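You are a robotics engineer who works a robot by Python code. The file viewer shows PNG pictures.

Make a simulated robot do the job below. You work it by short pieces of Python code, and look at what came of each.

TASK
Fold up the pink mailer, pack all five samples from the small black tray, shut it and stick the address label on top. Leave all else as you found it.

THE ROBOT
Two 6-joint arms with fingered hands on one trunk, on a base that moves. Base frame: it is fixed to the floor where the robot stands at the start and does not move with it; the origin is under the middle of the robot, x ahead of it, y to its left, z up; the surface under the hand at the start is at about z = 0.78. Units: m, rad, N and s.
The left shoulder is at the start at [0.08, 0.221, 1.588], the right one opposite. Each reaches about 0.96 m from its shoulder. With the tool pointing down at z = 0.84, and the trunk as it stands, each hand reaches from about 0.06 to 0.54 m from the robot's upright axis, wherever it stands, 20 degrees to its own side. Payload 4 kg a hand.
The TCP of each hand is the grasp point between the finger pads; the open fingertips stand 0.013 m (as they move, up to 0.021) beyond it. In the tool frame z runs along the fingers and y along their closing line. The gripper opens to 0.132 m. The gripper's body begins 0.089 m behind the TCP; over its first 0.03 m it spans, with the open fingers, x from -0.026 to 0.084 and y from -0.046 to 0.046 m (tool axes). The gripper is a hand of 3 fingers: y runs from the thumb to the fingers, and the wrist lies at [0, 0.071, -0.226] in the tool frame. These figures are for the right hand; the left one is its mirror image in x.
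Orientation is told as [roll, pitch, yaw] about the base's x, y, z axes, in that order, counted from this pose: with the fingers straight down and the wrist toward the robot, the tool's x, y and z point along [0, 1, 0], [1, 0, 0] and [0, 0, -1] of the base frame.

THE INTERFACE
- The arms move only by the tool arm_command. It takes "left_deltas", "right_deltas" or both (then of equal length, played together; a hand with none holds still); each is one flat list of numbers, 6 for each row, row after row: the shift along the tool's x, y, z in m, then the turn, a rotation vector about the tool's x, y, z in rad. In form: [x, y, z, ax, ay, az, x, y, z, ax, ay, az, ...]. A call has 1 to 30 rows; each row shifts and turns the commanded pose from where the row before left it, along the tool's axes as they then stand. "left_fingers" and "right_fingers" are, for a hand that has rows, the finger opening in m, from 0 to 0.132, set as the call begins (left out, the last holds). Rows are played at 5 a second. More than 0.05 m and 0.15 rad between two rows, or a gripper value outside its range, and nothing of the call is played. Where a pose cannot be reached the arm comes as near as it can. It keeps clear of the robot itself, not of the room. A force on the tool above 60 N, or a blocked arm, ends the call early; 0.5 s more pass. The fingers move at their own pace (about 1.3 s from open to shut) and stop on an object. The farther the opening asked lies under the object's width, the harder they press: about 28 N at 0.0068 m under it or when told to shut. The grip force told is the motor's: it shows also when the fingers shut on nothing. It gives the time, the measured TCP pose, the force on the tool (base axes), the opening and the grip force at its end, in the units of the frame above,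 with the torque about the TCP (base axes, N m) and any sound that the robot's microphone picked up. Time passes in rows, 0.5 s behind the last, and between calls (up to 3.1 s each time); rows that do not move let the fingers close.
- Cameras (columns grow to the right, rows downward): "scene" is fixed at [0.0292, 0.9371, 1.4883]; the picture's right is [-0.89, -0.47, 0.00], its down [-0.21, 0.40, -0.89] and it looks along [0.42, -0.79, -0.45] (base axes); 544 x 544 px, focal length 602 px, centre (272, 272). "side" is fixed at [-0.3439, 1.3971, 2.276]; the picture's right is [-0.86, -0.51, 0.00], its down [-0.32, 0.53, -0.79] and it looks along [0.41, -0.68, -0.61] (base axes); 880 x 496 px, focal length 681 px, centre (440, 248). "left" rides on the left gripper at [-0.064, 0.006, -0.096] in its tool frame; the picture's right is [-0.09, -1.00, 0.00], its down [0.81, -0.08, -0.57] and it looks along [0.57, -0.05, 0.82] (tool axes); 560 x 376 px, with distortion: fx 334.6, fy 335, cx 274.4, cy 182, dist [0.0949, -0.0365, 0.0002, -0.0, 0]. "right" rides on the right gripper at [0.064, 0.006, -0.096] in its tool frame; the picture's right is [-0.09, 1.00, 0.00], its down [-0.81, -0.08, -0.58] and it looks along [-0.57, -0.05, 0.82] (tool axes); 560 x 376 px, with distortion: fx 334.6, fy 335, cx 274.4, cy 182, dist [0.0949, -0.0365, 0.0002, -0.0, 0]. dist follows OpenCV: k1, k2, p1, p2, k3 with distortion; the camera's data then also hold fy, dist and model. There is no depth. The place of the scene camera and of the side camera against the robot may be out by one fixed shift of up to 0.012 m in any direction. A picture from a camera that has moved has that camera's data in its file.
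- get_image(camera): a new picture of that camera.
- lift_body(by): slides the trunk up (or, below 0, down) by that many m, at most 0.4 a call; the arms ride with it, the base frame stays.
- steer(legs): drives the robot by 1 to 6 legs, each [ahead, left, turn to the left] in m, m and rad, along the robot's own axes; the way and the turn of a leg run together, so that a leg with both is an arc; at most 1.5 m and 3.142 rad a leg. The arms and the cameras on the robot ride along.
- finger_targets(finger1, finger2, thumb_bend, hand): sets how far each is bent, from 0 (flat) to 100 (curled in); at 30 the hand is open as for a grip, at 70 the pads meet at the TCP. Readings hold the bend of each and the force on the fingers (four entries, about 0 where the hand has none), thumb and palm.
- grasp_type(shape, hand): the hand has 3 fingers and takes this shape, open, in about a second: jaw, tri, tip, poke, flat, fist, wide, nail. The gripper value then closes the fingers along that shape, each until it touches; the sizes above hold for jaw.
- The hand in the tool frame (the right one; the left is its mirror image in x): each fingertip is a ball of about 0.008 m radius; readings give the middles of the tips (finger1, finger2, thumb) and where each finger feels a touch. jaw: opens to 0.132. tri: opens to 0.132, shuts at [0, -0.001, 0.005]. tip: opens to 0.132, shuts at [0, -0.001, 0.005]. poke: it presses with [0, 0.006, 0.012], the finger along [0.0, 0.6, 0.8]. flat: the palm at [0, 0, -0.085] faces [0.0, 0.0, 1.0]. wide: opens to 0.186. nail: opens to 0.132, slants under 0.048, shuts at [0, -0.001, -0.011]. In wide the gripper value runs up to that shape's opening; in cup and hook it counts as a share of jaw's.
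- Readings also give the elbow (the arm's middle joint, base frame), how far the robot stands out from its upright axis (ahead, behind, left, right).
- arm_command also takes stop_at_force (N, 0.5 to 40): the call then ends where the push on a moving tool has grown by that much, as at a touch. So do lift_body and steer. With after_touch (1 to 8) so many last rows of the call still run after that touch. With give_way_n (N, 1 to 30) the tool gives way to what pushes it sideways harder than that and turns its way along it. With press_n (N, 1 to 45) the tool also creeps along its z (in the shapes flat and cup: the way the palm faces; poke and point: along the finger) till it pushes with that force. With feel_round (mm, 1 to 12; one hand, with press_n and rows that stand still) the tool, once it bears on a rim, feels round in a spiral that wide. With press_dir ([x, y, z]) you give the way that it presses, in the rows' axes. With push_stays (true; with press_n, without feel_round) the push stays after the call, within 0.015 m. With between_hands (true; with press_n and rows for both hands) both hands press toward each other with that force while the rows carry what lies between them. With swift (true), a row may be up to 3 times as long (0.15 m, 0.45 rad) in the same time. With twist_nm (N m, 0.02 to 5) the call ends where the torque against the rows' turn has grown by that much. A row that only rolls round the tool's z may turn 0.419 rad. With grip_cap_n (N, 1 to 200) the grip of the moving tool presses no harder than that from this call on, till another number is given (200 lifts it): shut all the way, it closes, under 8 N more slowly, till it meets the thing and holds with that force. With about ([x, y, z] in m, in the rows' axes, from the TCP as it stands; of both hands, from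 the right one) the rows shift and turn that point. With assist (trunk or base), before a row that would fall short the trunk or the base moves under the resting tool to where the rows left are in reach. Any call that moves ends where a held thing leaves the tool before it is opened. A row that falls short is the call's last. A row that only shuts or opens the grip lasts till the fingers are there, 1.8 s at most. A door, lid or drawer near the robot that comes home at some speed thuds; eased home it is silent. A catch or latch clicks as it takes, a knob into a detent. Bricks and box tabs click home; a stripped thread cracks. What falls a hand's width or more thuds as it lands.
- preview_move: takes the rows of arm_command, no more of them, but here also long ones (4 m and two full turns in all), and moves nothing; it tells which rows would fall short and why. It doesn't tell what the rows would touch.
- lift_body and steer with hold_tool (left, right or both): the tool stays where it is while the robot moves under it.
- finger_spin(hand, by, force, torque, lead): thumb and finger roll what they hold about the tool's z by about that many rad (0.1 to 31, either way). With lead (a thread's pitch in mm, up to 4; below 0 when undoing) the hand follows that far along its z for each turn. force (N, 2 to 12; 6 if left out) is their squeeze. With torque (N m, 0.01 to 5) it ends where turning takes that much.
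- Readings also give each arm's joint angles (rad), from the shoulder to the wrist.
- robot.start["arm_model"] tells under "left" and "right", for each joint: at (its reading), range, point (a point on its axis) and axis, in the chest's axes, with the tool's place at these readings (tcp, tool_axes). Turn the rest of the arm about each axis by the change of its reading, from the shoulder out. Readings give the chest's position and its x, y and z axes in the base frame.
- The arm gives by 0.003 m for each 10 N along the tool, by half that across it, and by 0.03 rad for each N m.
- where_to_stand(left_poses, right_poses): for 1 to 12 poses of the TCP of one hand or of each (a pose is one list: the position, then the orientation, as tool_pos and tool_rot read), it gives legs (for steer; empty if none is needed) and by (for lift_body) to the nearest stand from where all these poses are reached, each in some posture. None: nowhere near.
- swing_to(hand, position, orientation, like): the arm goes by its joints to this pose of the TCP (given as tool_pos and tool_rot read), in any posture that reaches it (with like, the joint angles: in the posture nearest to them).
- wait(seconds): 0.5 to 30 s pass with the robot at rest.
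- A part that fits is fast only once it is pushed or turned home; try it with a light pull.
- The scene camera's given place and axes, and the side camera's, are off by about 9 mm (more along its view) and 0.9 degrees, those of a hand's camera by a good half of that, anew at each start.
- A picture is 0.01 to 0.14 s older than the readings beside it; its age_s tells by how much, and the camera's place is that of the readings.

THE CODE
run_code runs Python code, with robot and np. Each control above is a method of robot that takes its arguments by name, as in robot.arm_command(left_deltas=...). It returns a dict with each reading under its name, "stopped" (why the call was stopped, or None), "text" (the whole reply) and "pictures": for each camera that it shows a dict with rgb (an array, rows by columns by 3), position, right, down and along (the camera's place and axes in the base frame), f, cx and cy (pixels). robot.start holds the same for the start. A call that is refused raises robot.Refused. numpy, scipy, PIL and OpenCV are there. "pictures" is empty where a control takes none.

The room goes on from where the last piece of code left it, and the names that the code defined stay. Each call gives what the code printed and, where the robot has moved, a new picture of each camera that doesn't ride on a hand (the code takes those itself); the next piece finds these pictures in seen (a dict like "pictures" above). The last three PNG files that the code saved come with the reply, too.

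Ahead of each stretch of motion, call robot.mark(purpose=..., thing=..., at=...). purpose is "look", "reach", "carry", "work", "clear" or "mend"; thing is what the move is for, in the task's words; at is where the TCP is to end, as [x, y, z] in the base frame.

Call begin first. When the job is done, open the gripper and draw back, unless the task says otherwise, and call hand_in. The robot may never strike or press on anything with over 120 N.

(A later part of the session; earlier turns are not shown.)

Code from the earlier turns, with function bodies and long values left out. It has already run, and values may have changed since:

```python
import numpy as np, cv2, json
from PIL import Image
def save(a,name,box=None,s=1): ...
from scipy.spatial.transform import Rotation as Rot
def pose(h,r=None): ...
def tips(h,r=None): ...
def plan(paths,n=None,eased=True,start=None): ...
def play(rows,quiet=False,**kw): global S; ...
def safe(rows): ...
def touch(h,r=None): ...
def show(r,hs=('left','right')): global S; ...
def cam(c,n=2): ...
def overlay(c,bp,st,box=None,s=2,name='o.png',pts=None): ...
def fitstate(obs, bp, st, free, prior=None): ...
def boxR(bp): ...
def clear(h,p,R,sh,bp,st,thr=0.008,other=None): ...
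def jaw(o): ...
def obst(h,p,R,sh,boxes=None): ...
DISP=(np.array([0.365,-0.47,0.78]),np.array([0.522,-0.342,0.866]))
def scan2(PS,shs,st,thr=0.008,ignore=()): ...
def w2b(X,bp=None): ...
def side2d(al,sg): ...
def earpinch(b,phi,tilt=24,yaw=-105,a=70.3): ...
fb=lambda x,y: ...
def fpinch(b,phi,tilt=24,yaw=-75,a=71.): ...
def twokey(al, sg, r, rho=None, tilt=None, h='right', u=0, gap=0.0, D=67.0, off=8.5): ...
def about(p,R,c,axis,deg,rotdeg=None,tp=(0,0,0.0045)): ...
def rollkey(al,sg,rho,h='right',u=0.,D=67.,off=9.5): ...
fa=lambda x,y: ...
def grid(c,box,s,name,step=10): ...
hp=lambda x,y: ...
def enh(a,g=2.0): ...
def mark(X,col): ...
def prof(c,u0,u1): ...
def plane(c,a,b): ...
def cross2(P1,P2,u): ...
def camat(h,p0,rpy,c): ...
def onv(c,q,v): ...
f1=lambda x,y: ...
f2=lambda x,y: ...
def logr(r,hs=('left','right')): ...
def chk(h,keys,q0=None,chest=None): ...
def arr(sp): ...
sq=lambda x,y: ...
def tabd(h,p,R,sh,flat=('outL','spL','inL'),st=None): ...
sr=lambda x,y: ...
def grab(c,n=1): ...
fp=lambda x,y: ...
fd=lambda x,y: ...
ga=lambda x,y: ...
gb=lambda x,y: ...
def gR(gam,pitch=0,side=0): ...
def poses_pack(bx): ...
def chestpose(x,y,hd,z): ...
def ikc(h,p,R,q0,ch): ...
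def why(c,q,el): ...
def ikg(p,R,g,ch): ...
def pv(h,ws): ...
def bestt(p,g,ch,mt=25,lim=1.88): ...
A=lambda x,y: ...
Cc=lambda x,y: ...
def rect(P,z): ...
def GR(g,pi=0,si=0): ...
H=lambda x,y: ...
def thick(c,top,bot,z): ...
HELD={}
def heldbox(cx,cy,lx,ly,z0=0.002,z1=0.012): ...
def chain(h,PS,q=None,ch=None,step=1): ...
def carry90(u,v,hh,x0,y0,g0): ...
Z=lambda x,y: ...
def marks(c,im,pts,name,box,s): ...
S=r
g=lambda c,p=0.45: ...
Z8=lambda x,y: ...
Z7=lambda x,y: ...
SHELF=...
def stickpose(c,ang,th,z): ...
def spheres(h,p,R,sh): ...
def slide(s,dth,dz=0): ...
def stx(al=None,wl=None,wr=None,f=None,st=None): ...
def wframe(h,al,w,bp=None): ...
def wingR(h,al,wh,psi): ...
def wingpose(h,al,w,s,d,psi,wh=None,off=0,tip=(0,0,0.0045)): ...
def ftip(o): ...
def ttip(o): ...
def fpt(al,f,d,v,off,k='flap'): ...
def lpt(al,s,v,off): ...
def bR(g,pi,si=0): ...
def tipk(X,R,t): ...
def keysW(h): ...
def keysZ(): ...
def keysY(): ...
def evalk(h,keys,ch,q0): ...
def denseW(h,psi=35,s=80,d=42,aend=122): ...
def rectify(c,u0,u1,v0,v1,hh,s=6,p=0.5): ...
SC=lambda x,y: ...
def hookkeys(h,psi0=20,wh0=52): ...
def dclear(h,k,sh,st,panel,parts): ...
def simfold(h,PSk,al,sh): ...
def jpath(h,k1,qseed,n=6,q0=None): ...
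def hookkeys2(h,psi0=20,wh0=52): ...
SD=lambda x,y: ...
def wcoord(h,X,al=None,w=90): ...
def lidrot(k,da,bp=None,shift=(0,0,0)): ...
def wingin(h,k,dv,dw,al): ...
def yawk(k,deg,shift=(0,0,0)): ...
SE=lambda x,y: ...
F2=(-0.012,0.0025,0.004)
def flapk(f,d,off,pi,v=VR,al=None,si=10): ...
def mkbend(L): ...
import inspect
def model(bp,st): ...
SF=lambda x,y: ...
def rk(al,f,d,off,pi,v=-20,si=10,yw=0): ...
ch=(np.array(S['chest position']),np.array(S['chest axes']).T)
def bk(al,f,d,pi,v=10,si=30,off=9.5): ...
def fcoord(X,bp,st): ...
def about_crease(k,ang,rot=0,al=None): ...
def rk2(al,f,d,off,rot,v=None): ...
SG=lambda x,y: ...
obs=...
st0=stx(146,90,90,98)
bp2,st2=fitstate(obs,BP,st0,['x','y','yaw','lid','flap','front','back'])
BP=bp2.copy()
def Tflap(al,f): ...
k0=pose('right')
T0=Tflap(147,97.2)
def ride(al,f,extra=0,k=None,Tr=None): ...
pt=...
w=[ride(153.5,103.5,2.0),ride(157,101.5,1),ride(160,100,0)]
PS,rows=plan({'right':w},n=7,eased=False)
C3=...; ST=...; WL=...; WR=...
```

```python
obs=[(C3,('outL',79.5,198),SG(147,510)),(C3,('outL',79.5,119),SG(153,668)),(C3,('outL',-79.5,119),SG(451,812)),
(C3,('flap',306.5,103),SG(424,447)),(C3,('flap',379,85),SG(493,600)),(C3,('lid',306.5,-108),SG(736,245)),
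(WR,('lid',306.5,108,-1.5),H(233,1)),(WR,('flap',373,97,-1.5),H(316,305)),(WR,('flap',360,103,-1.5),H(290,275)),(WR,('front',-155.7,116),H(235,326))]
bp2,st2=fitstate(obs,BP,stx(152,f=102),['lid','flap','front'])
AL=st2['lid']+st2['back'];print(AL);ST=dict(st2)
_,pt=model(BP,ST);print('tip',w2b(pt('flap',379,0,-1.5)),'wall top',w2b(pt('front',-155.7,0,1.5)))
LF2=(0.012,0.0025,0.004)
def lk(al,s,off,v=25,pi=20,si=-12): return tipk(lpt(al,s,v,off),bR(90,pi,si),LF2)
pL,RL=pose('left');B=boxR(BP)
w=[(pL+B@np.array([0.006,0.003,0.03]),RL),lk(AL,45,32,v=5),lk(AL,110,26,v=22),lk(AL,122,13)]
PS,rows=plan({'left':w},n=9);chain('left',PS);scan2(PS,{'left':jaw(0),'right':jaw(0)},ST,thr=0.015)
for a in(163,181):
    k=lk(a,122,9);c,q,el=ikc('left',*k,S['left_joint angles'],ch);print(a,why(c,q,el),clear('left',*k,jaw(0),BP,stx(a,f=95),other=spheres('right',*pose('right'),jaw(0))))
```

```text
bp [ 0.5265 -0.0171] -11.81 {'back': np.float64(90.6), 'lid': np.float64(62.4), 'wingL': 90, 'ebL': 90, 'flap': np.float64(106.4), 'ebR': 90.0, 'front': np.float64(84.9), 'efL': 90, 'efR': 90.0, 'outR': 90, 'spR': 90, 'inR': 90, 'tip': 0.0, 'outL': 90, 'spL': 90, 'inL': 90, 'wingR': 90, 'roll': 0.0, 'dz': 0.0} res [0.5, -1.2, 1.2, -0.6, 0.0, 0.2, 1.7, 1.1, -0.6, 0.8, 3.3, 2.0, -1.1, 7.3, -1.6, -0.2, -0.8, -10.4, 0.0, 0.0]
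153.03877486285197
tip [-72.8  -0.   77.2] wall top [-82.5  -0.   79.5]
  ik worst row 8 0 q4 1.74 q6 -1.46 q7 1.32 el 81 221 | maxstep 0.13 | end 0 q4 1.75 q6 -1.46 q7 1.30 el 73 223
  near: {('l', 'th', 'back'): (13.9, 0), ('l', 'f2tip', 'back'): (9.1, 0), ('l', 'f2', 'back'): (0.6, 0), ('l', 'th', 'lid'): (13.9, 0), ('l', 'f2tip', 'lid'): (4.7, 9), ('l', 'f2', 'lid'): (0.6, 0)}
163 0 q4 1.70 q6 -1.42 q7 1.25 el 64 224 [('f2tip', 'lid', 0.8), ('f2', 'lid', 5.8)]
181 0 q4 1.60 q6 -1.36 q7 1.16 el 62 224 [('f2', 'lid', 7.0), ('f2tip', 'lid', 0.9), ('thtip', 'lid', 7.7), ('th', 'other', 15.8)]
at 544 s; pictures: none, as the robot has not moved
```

```python
print('t',S['t'],np.round(pose('left')[0],4),np.round(pose('right')[0],4))
pR,RR=pose('right')
robot.mark(purpose='work',thing='front wall of the pink mailer',at=[float(x) for x in pR])
r=play({'right':np.zeros((3,6))},press_n=9,press_dir=[float(x) for x in RR.T@np.array([0,0,-1.])],push_stays=True)
print(r.get('right_mean force'),[w2b(t) for t in tips('right')])
WR=cam('right',2);save(enh(WR['rgb'],1.5),'b.png',None,2)
Fz=(r.get('right_mean force') or r['right_contact_force'])[2]
if Fz>6 and abs(pose('right')[0][2]-pR[2])<0.004:
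    PS,rows=plan({'left':w},n=9)
    if safe(rows):
        robot.mark(purpose='reach',thing='lid of the pink mailer',at=[float(x) for x in w[-1][0]])
        r=play(rows);show(r,('right',))
C3=cam('scene',3);WR=cam('right',2);WL=cam('left',2)
overlay(C3,BP,ST,(180,220,380,400),5,'a.png');save(enh(WR['rgb'],1.5),'c.png',None,2)
```

```text
t 544.3 [ 0.6249 -0.0573  0.8526] [0.4484 0.0086 0.8788]
t 545.6 stopped None
right pos [0.4496, 0.0077, 0.8769] rot [ 91.3   2.2 -69.2] F [-3.0, -1.0, 8.4] T [-0.18, 0.08, -0.03] open 0.0 grip 22.3
    ff [0.1, 8.4, 0.1, 0.1, 0.0, 0.0] bend [73.0, 74.0, 72.0] q [-0.771, -0.187, 0.0, 0.948, 2.77, -0.888, -1.304]
    tips [[0.454, 0.0078, 0.8883], [0.4503, 0.0095, 0.8653], [0.4509, 0.0101, 0.877]] touch [None, array([ 0.4456, -0.0144,  0.8585]), None]
  > stops so far: 1, the hardest at 66 N
[-2.28, -0.68, 8.06] [array([-76.1,   9.5, 108.3]), array([-80.1,  10.4,  85.3]), array([-79.6,  11.2,  97. ])]
t 548.4 stopped None
left pos [0.5141, 0.0082, 0.9348] rot [-20.6  11.5  74. ] F [1.7, -0.4, 1.5] T [-0.07, 0.04, 0.02] open 0.0 grip 21.2
    ff [0.0, 0.0, 0.1, 0.0, 0.0, 0.0] bend [72.0, 73.0, 72.0] q [-0.136, -0.12, 0.0, 1.756, 0.942, -1.454, 1.299]
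    tips [[0.5265, 0.0063, 0.9343], [0.5048, 0.0125, 0.927], [0.514, 0.0077, 0.9338]] touch None
  > stops so far: 1, the hardest at 66 N
t 548.4 stopped None
right pos [0.4491, 0.0081, 0.8767] rot [ 91.4   2.1 -69.1] F [-1.6, -0.9, 9.0] T [-0.22, 0.07, 0.02] open 0.0 grip 21.8
    ff [0.0, 8.9, 0.1, 0.0, 0.0, 0.0] bend [73.0, 74.0, 72.0] q [-0.771, -0.183, 0.0, 0.942, 2.77, -0.89, -1.307]
    tips [[0.4535, 0.0082, 0.8882], [0.4498, 0.0099, 0.8651], [0.4504, 0.0105, 0.8768]] touch [None, array([ 0.4455, -0.0144,  0.8584]), None]
  > stops so far: 1, the hardest at 66 N
at 548 s; pictures: scene, side, b.png, a.png, c.png
```

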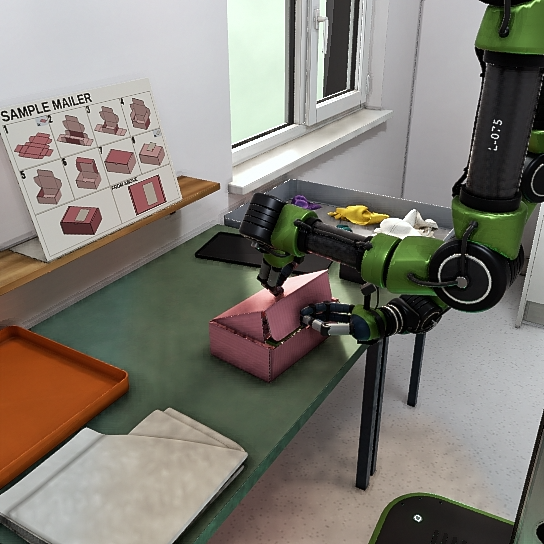

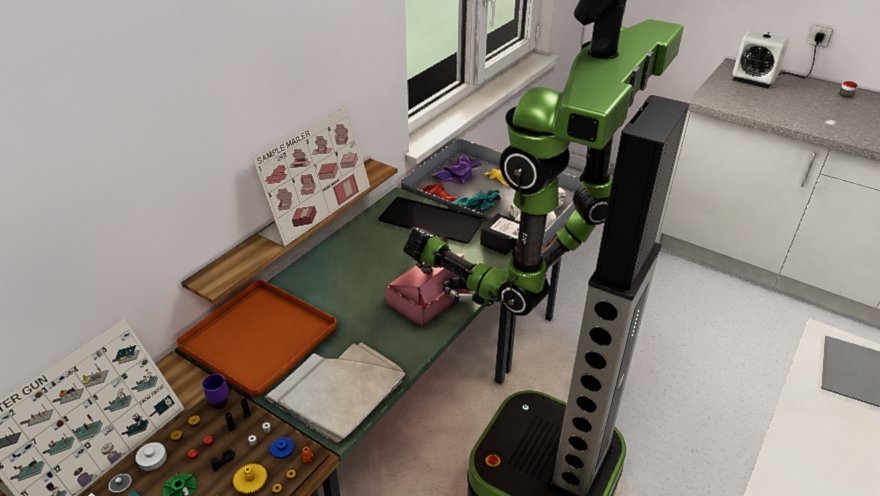

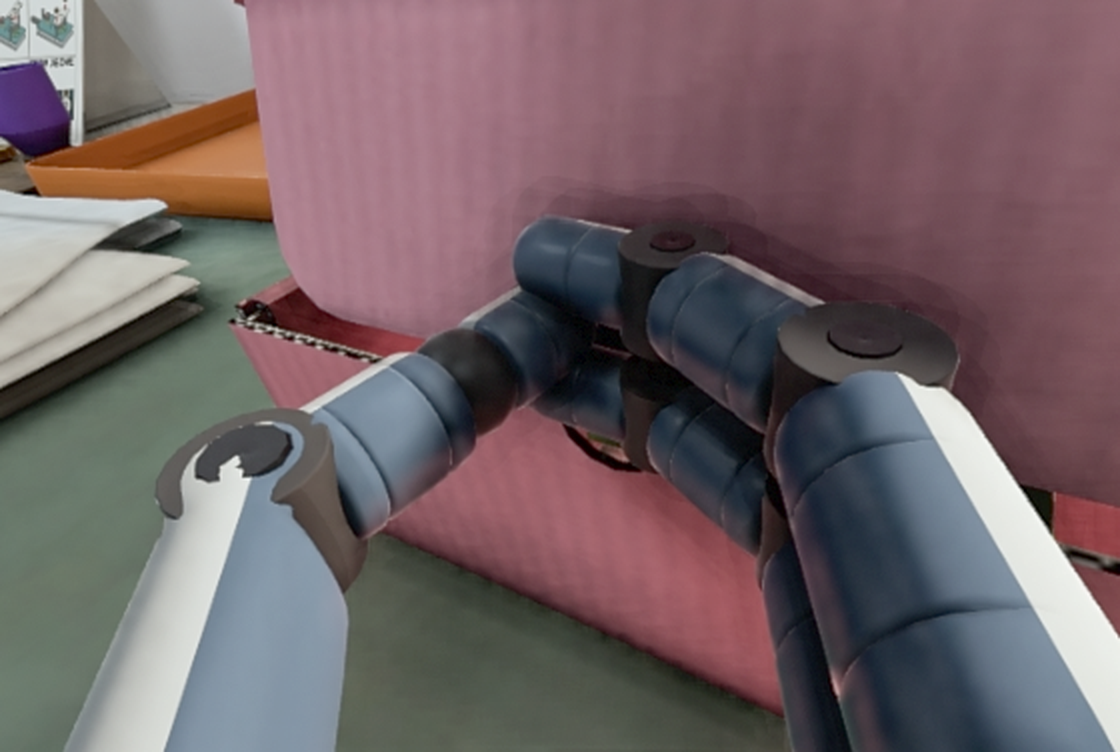

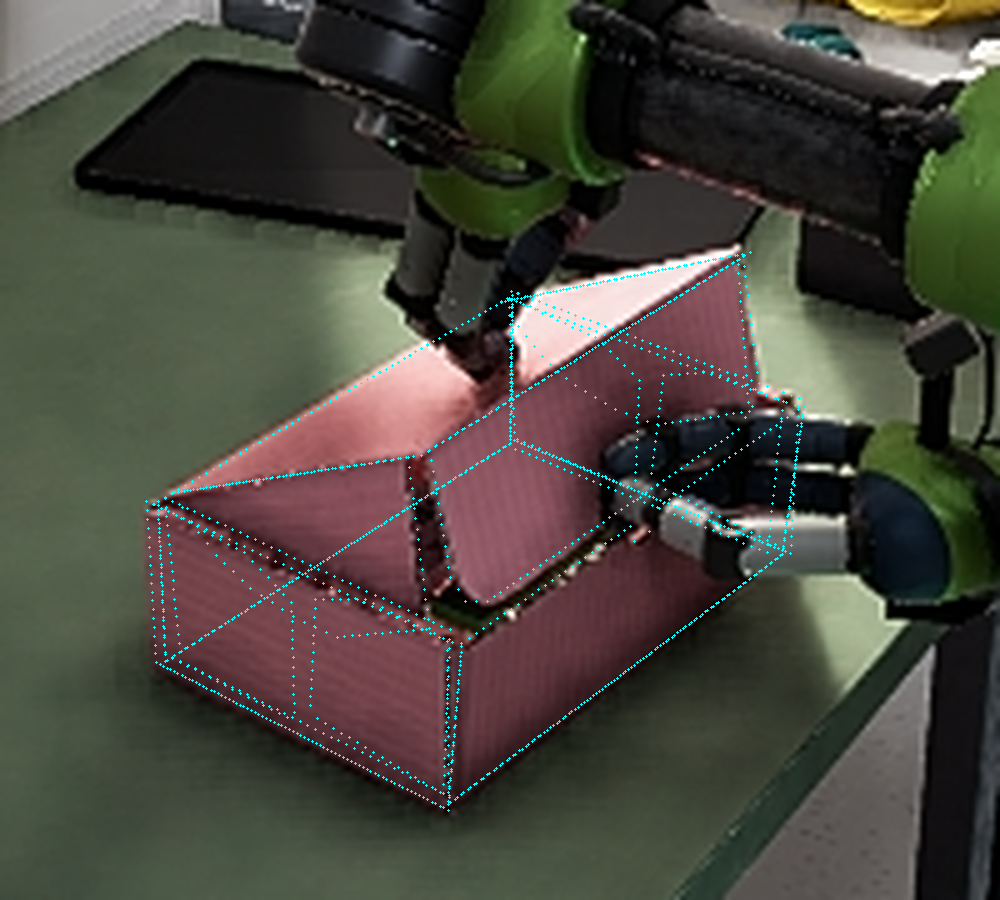

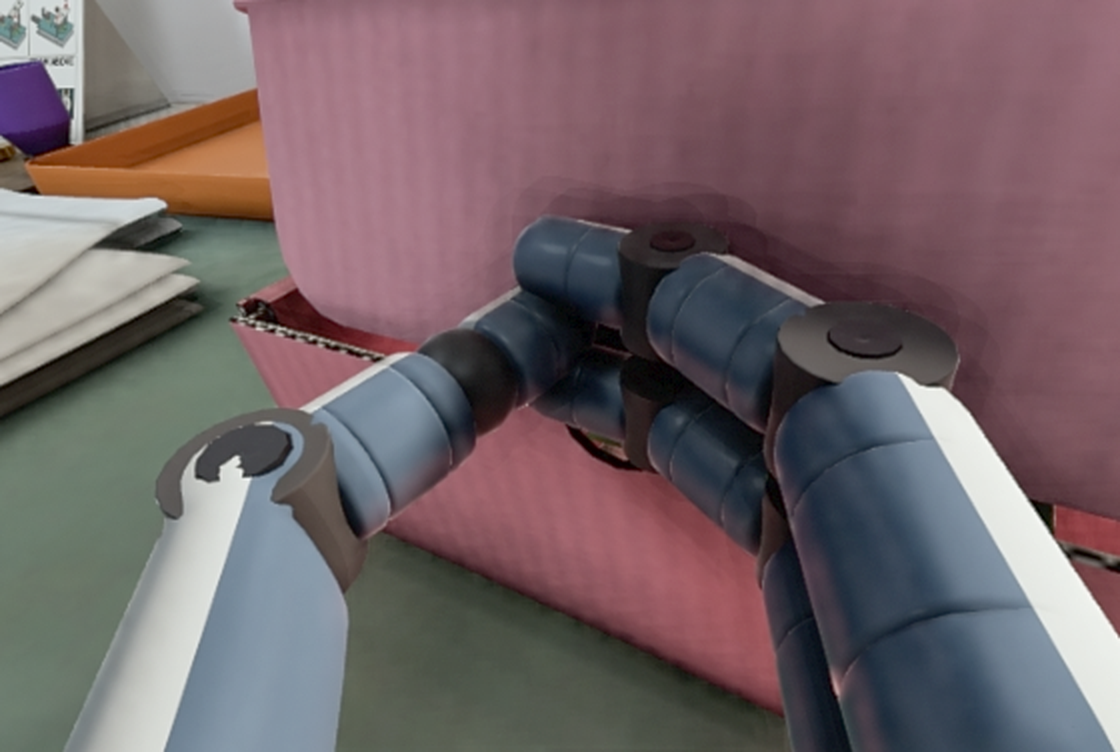

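```python
w=[lk(157,121,11.5),lk(161,120.5,11.5),lk(165,120,11.5)]
PS,rows=plan({'left':w},n=5);chain('left',PS)
if safe(rows):
    robot.mark(purpose='work',thing='lid of the pink mailer',at=[float(x) for x in w[-1][0]])
    r=play(rows,stop_at_force=9);show(r,('right',))
    C3=cam('scene',3);WR=cam('right',2);WL=cam('left',2);ST=stx(165,f=99)
    overlay(C3,BP,ST,(180,220,380,400),5,'a.png');overlay(WL,BP,ST,None,2,'b.png');save(enh(WR['rgb'],1.5),'c.png',None,2)
```

```text
ik worst row 0 0 q4 1.74 q6 -1.45 q7 1.30 el 73 223 | maxstep 0.01 | end 0 q4 1.69 q6 -1.41 q7 1.24 el 66 224
t 550.0 stopped None
left pos [0.5054, 0.0116, 0.9102] rot [-20.5  10.8  74. ] F [1.3, -2.2, 2.9] T [-0.01, -0.02, 0.01] open 0.0 grip 21.6
    ff [0.0, 0.0, 0.1, 0.0, 0.0, 0.1] bend [72.0, 73.0, 72.0] q [-0.134, -0.143, 0.0, 1.712, 0.939, -1.415, 1.243]
    tips [[0.5178, 0.0097, 0.9097], [0.4959, 0.0158, 0.9023], [0.5053, 0.0111, 0.9092]] touch None
  > stops so far: 1, the hardest at 66 N
t 550.0 stopped None
right pos [0.4494, 0.008, 0.8769] rot [ 91.4   2.1 -69.2] F [-1.5, -1.2, 9.1] T [-0.21, 0.05, -0.01] open 0.0 grip 22.6
    ff [0.1, 8.1, 0.1, 0.0, 0.0, 0.1] bend [73.0, 74.0, 72.0] q [-0.771, -0.183, 0.0, 0.942, 2.77, -0.89, -1.307]
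    tips [[0.4538, 0.0081, 0.8884], [0.4517, 0.0091, 0.8649], [0.4507, 0.0104, 0.877]] touch [None, array([ 0.4454, -0.0154,  0.8582]), None]
  > stops so far: 1, the hardest at 66 N
at 550 s; pictures: scene, side, a.png, b.png, c.png
```

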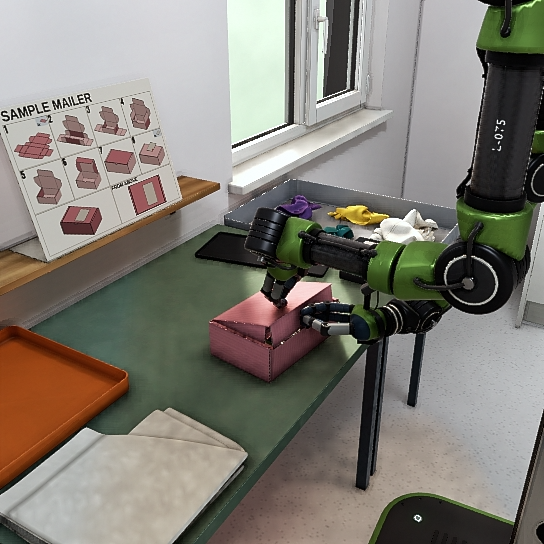

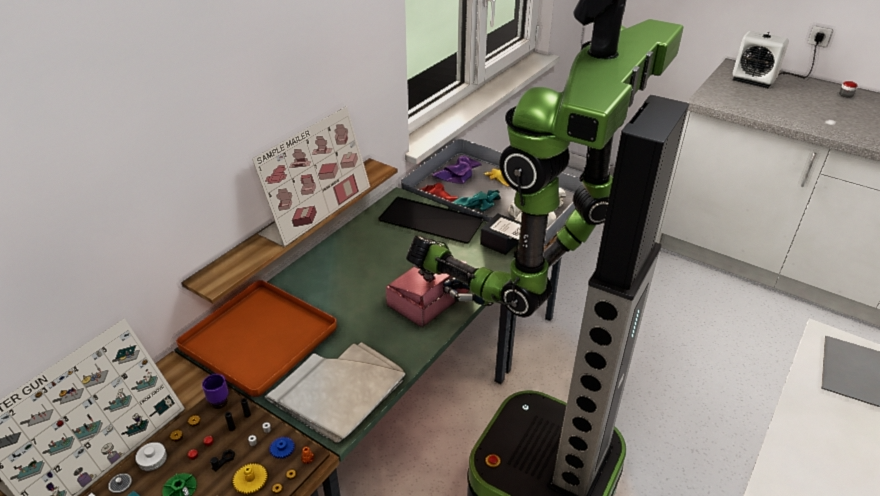

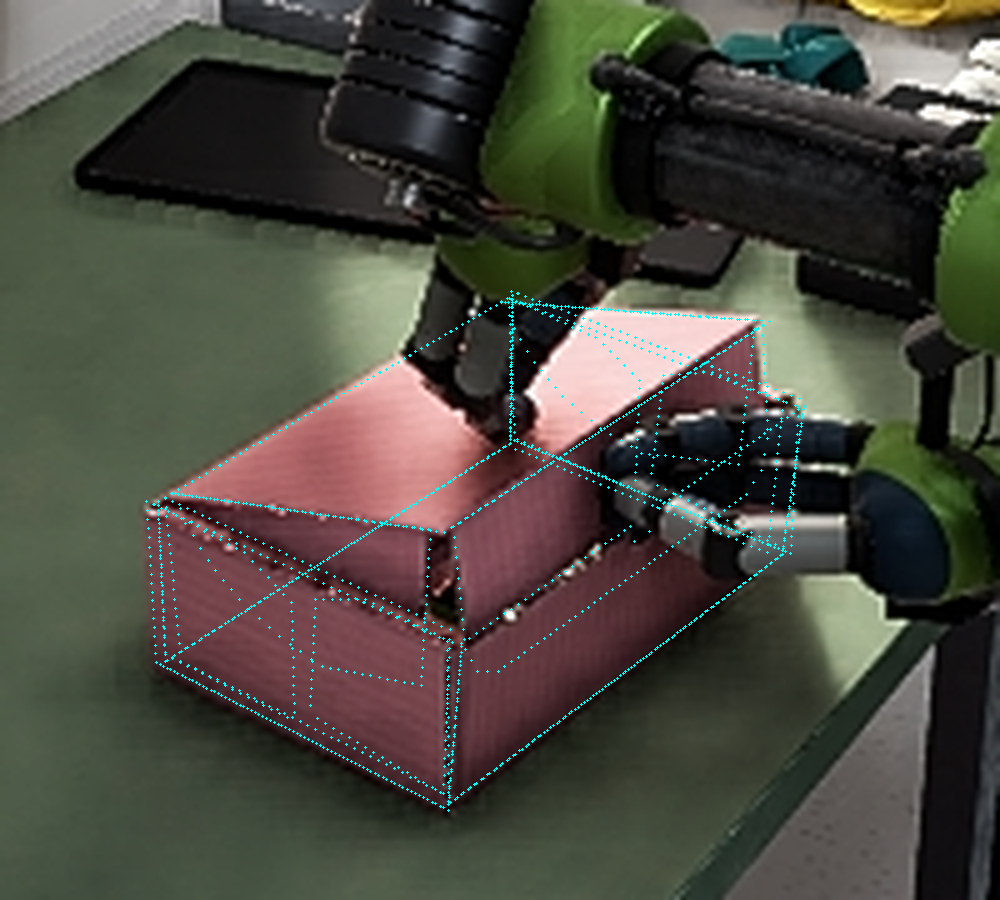

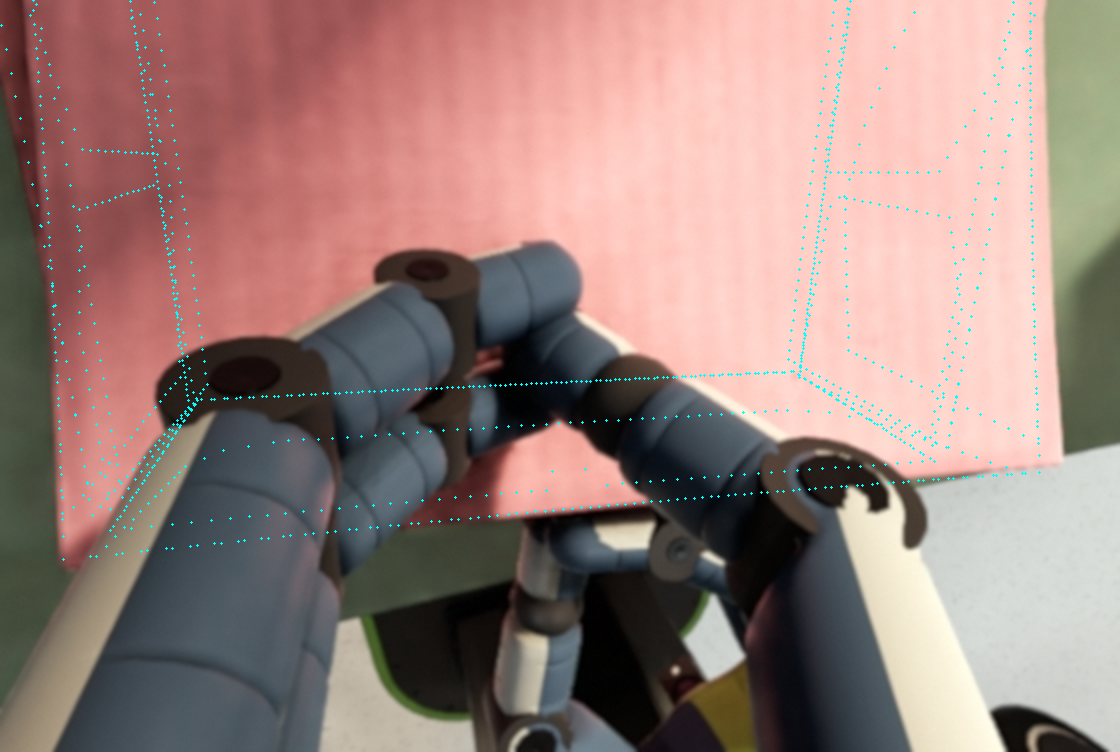

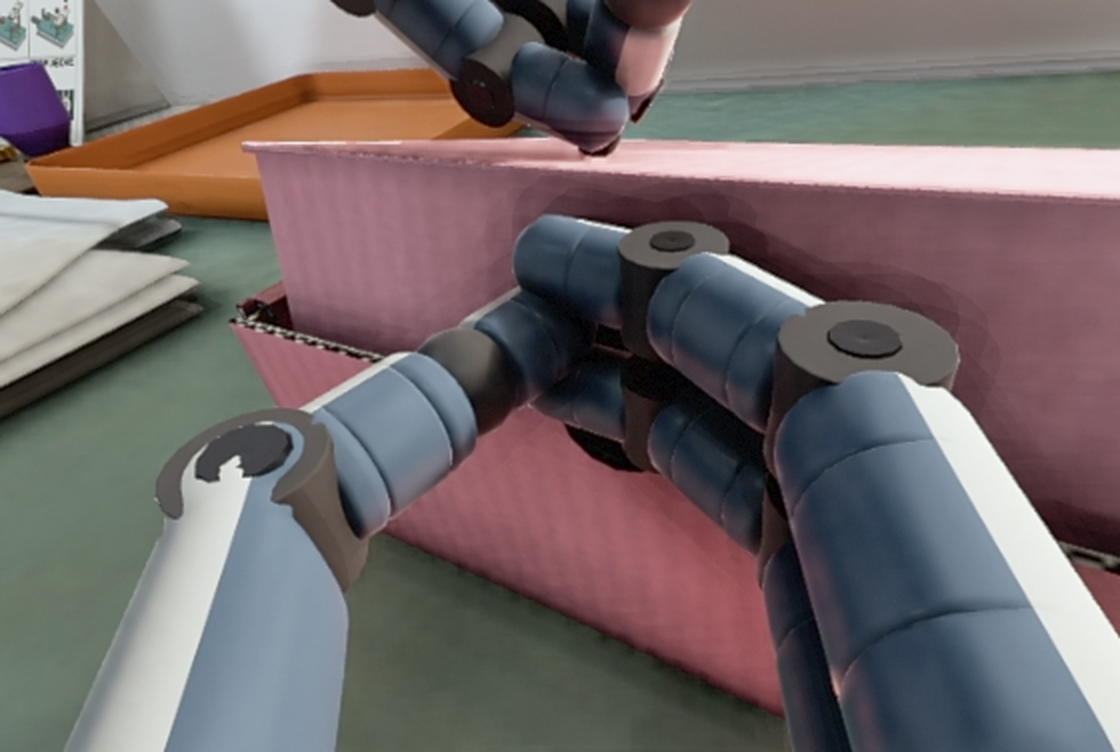

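```python
pR,RR=pose('right');B=boxR(BP)
rot=lambda a,R:Rot.from_rotvec(-B[:,1]*np.radians(a)).as_matrix()@R
wR=[(pR+B@np.array([-0.008,-0.002,0.006]),RR),(pR+B@np.array([-0.030,-0.040,0.028]),rot(-12,RR))]
PSR,rowsR=plan({'right':wR},n=5);chain('right',PSR);print(np.round(ikc('right',*wR[-1],S['right_joint angles'],ch)[1],2))
scan2(PSR,{'left':jaw(0),'right':jaw(0)},ST,thr=0.01)
if safe(rowsR):
    robot.mark(purpose='clear',thing='front wall of the pink mailer',at=[float(x) for x in wR[-1][0]])
    r=play(rowsR);W1=cam('right',2);save(enh(W1['rgb'],1.5),'b.png',None,2)
    w=[lk(171,121,11.5),lk(177,123,11.5),lk(183.5,124,10.5)]
    PS,rows=plan({'left':w},n=7,eased=False);chain('left',PS)
    if safe(rows):
        robot.mark(purpose='work',thing='lid of the pink mailer',at=[float(x) for x in w[-1][0]])
        r=play(rows,stop_at_force=8);print([w2b(t) for t in tips('left')])
    C3=cam('scene',3);WR=cam('right',2);WL=cam('left',2);ST=stx(180,f=87)
    overlay(C3,BP,ST,(180,220,380,400),5,'a.png');save(enh(WR['rgb'],1.5),'c.png',None,2)
```

```text
ik worst row 1 0 q4 0.98 q6 -0.88 q7 -1.30 el 46 -247 | maxstep 0.13 | end 0 q4 1.35 q6 -0.69 q7 -0.96 el -13 -301
[-0.74 -0.43  0.    1.36  2.63 -0.69 -0.95]
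  near: {('r', 'f1', 'lid'): (4.7, 0), ('r', 'f1tip', 'lid'): (3.6, 0), ('r', 'f2', 'flap'): (-3.7, 0), ('r', 'thtip', 'flap'): (-1.1, 0), ('r', 'f1', 'flap'): (-1.2, 0), ('r', 'f2tip', 'flap'): (-5.1, 0), ('r', 'f1tip', 'flap'): (-2.6, 0), ('r', 'f2', 'front'): (-6.2, 0), ('r', 'th', 'front'): (10.0, 0), ('r', 'f2tip', 'front'): (0.1, 0), ('r', 'thtip', 'front'): (9.1, 0)}
t 552.2 stopped None
right pos [0.4103, -0.026, 0.903] rot [ 81.    8.6 -70.1] F [-0.4, 0.3, -0.4] T [-0.02, -0.01, -0.01] open 0.0 grip 22.5
    ff [0.0, 0.0, 0.0, 0.1, 0.0, 0.0] bend [73.0, 74.0, 72.0] q [-0.773, -0.433, 0.0, 1.356, 2.683, -0.681, -0.997]
    tips [[0.4169, -0.0263, 0.9133], [0.4101, -0.0243, 0.8908], [0.4116, -0.0236, 0.9029]] touch None
  > stops so far: 1, the hardest at 66 N
  ik worst row 0 0 q4 1.69 q6 -1.41 q7 1.25 el 65 224 | maxstep 0.02 | end 0 q4 1.59 q6 -1.35 q7 1.15 el 61 224
t 554.3 stopped None
left pos [0.4942, 0.0142, 0.8726] rot [-20.4  11.6  74.3] F [3.1, -0.6, 5.1] T [0.01, 0.06, 0.0] open 0.0 grip 21.8
    ff [0.1, 0.0, 0.1, 0.0, 0.0, 0.0] bend [72.0, 73.0, 72.0] q [-0.124, -0.154, 0.0, 1.607, 0.969, -1.36, 1.143]
    tips [[0.5066, 0.0123, 0.8721], [0.4847, 0.0182, 0.8668], [0.4941, 0.0137, 0.8716]] touch None
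  > stops so far: 1, the hardest at 66 N
[array([-25.5,  24.7,  92.1]), array([-48.2,  26. ,  86.8]), array([-38. ,  23.5,  91.6])]
at 554 s; pictures: scene, side, b.png, a.png, c.png
```

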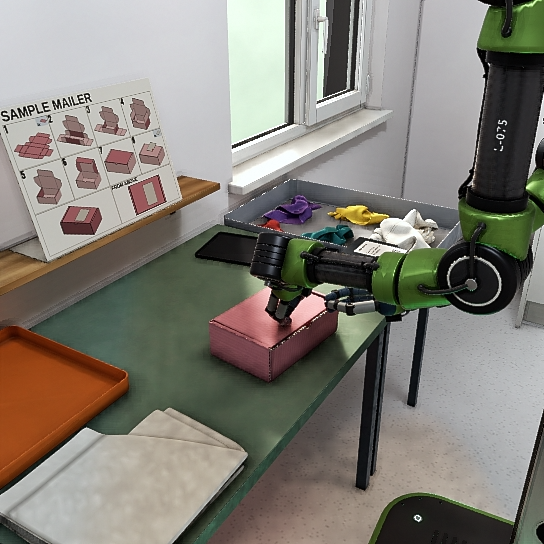

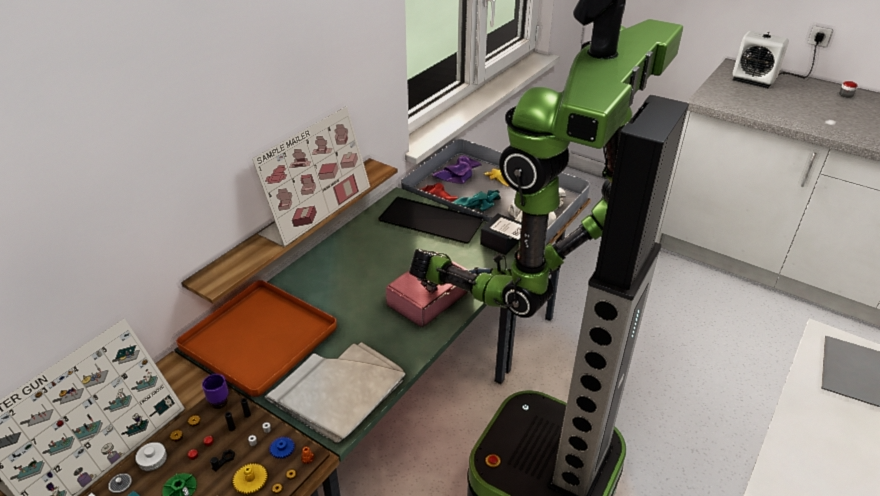

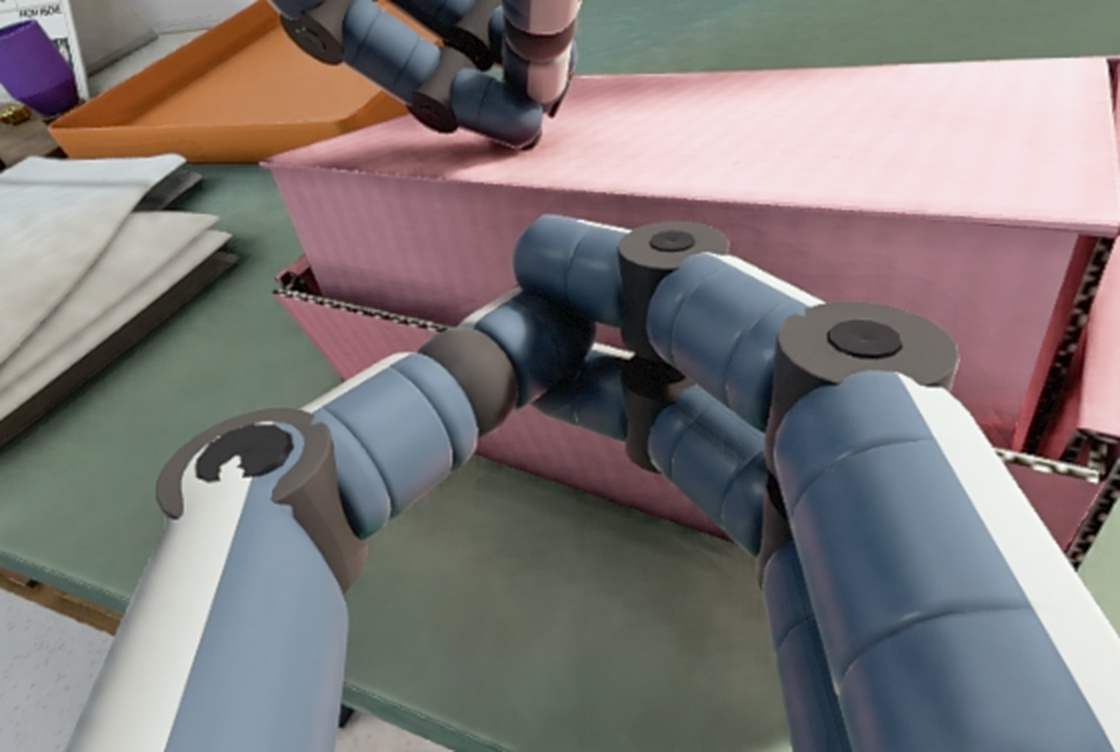

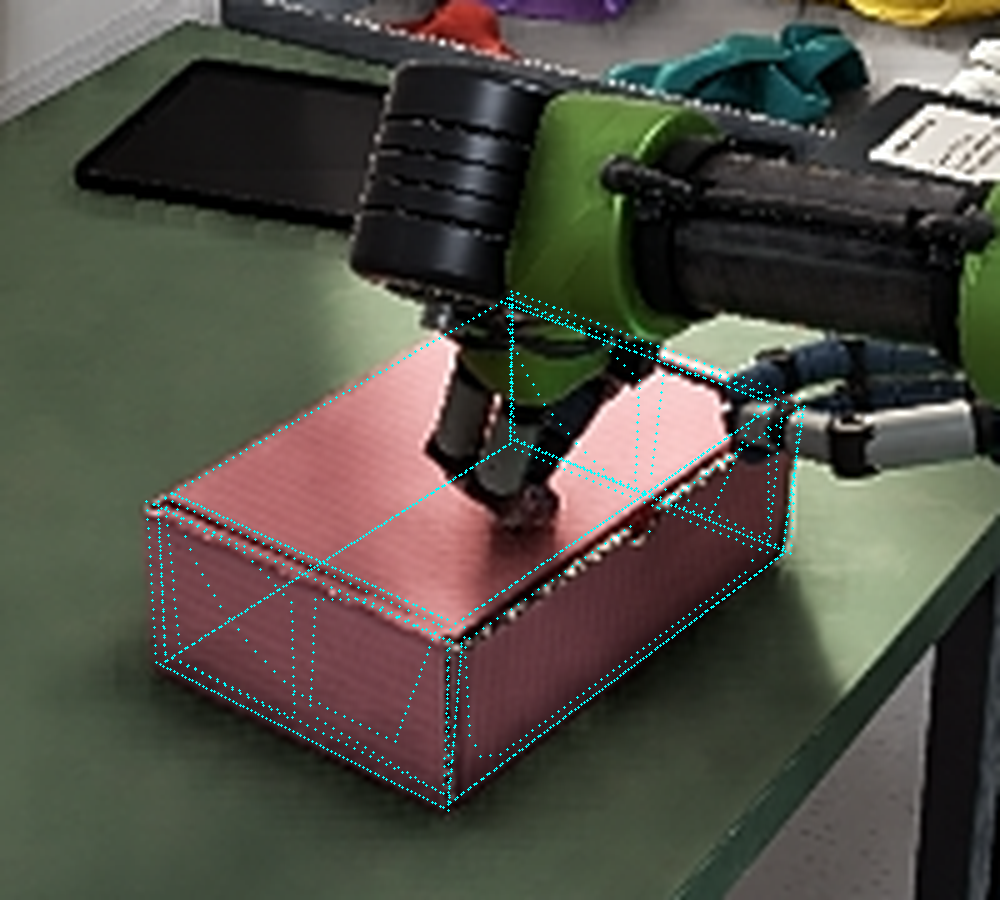

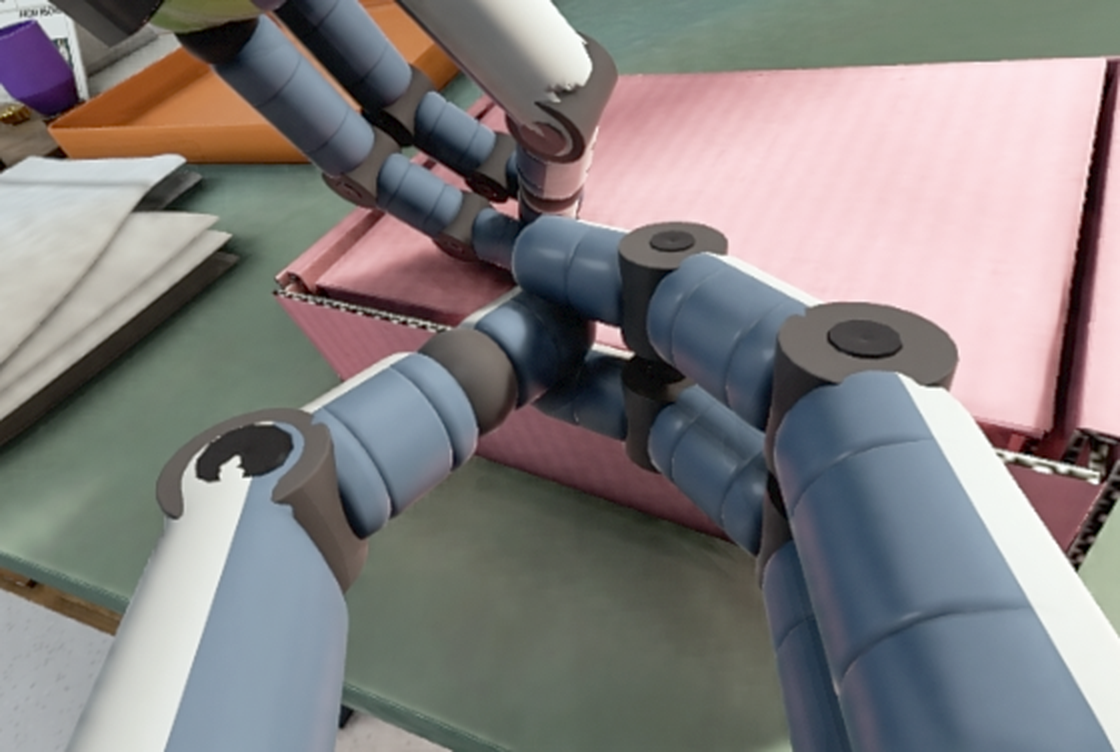

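```python
pL,RL=pose('left')
w=[(pL+B@np.array([0.003,0.002,0.012]),RL),(pL+B@np.array([0.005,0.030,0.05]),RL)]
PS,rows=plan({'left':w},n=6)
if safe(rows):
    robot.mark(purpose='clear',thing='lid of the pink mailer',at=[float(x) for x in w[-1][0]])
    r=play(rows)
    C3=cam('scene',3);WR=cam('right',2);WL=cam('left',2)
    save(C3['rgb'],'a.png',(180,220,380,400),5);save(enh(WL['rgb'],1.2),'b.png',None,2);save(enh(WR['rgb'],1.2),'c.png',None,2)
```

```text
t 556.0 stopped None
left pos [0.5042, 0.0424, 0.9203] rot [-20.4  11.6  74.3] F [-1.0, -0.3, 0.7] T [-0.03, 0.01, -0.03] open 0.0 grip 22.1
    ff [0.1, 0.0, 0.0, 0.0, 0.0, 0.1] bend [72.0, 73.0, 72.0] q [-0.031, -0.152, 0.0, 1.749, 0.956, -1.517, 1.208]
    tips [[0.5166, 0.0405, 0.9198], [0.4946, 0.0463, 0.9133], [0.5041, 0.0419, 0.9193]] touch None
  > stops so far: 1, the hardest at 66 N
at 556 s; pictures: scene, side, a.png, b.png, c.png
```

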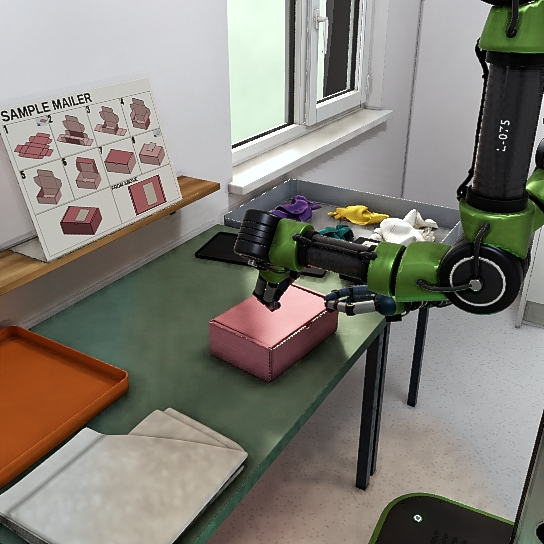

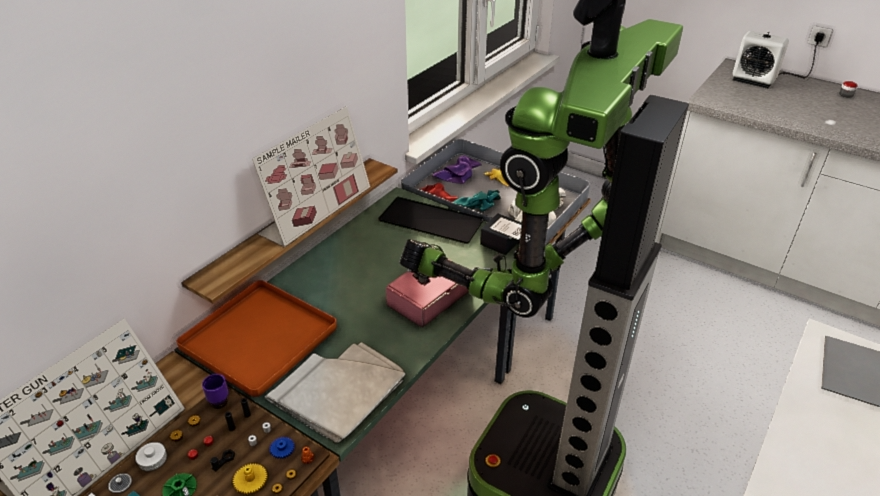

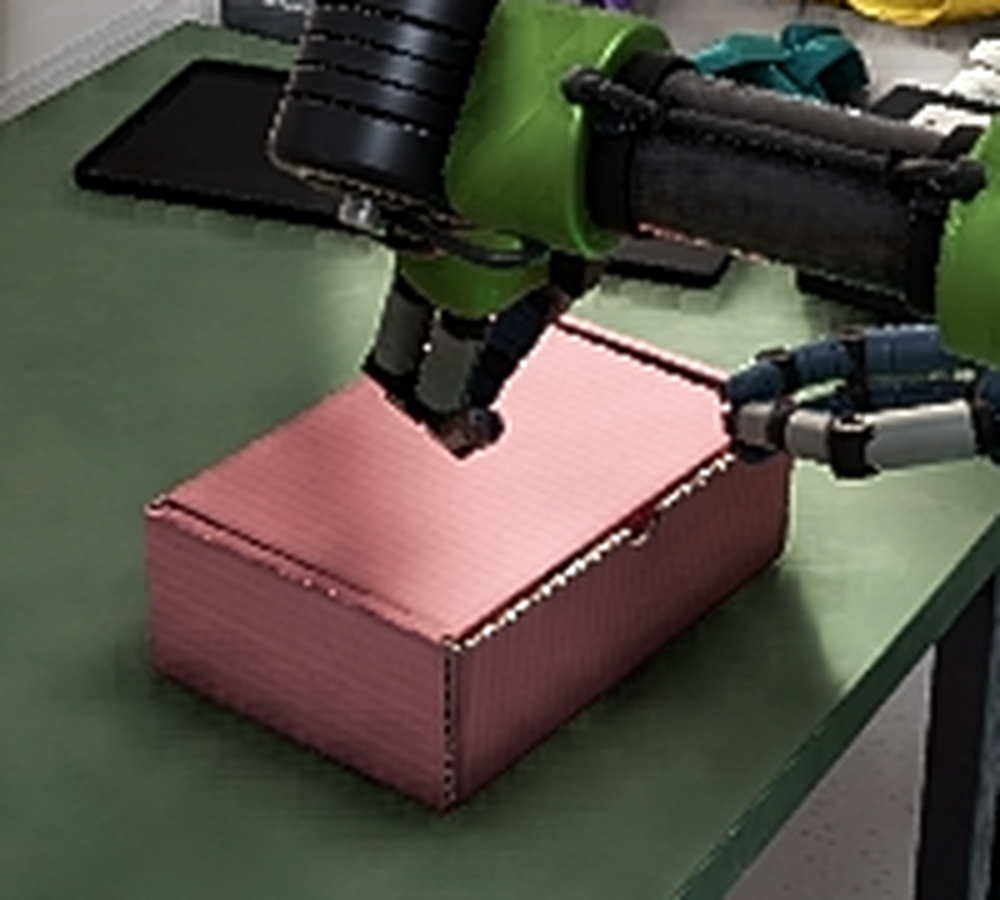

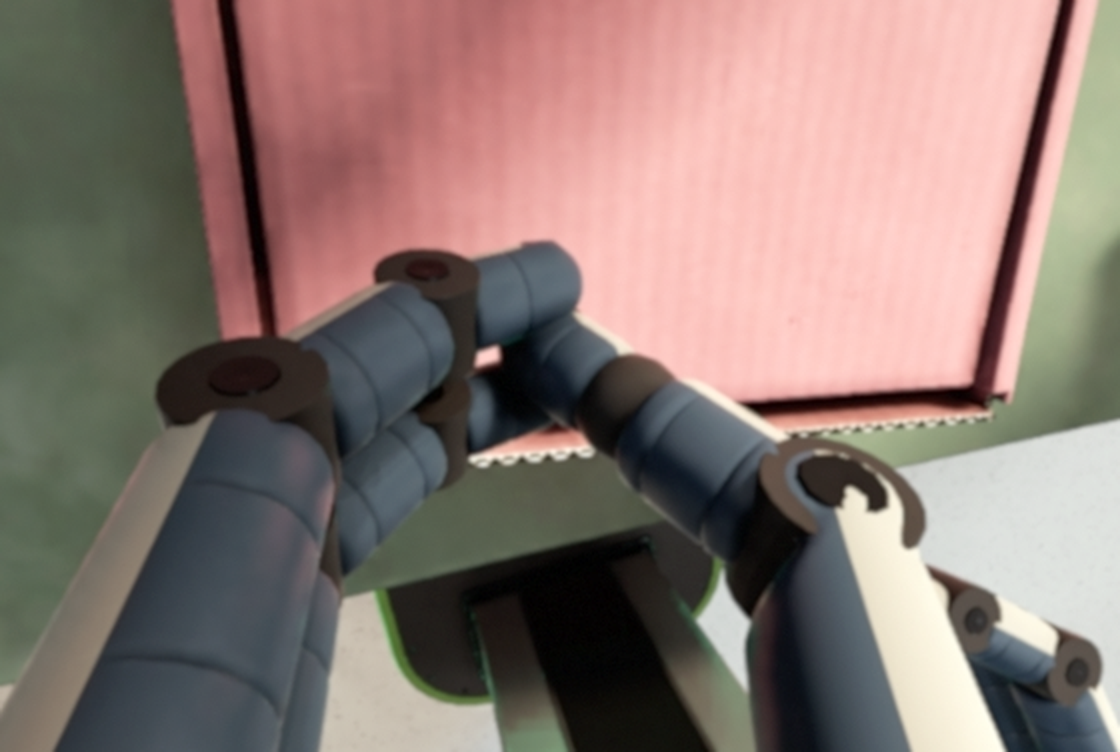

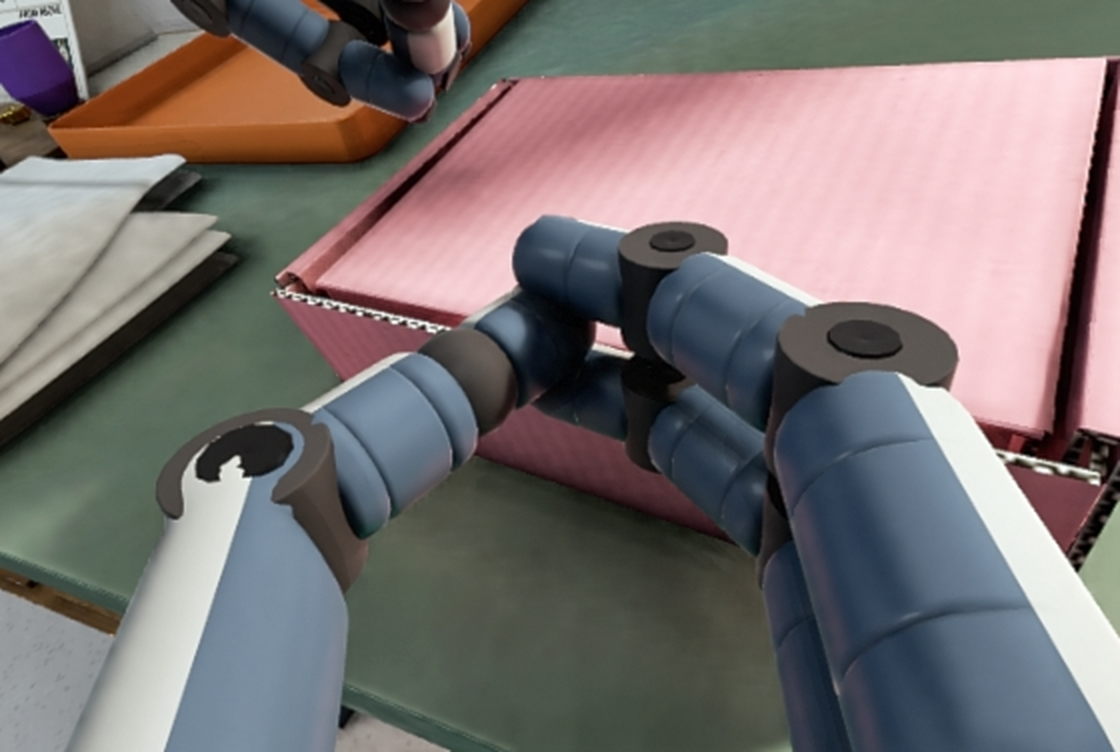

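```python
C3=cam('scene',10);C4=cam('side',8)
src=np.float32([[-8,112],[147,77],[185,207],[52,263]]);dst=np.float32([[0,0],[1200,0],[1200,850],[0,850]])
M=cv2.getPerspectiveTransform(src,dst);Image.fromarray(cv2.warpPerspective(C3['rgb'],M,(1200,850),flags=cv2.INTER_CUBIC)).save('a.png')
save(C4['rgb'],'b.png',(455,195,555,275),10)
print(DISP,SHELF,HELD)
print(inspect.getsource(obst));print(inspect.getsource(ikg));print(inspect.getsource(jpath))
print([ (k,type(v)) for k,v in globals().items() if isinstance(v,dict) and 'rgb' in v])
s0=robot.start['pictures']['scene']['rgb'];save(s0,'c.png',(325,225,425,300),10)
```

```text
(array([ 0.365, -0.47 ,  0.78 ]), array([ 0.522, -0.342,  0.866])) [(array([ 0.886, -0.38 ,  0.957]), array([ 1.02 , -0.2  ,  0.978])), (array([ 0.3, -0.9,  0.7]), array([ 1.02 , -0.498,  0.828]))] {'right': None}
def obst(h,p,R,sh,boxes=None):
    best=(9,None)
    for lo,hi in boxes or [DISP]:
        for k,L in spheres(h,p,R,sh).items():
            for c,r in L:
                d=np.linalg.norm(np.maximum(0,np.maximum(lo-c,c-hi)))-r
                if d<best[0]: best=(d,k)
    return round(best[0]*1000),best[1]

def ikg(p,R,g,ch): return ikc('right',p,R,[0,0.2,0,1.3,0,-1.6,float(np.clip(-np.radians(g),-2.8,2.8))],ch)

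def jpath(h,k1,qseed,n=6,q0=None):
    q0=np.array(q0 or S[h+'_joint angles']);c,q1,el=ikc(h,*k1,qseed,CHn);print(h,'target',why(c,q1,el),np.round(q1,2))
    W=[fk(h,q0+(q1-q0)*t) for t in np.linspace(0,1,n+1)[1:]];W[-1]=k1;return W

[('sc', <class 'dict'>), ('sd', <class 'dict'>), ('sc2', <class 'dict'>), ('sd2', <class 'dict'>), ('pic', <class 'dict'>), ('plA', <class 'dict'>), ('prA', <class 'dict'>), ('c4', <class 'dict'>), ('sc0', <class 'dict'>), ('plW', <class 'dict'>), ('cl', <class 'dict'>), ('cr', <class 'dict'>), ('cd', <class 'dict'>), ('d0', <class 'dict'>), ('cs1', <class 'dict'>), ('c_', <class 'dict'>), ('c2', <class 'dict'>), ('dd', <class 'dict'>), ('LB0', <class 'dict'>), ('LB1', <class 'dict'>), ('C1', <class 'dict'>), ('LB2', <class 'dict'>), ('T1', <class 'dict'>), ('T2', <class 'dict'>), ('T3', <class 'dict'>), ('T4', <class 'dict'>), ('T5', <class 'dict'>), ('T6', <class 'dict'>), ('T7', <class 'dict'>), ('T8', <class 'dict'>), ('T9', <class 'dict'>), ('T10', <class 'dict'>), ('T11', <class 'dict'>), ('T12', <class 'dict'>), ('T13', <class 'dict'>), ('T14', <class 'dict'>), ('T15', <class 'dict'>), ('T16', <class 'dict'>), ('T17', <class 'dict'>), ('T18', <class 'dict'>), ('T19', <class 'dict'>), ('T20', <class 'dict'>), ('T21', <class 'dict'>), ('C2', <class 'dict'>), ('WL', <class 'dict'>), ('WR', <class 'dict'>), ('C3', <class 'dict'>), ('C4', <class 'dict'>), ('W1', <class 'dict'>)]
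at 556 s; pictures: a.png, b.png, c.png
```

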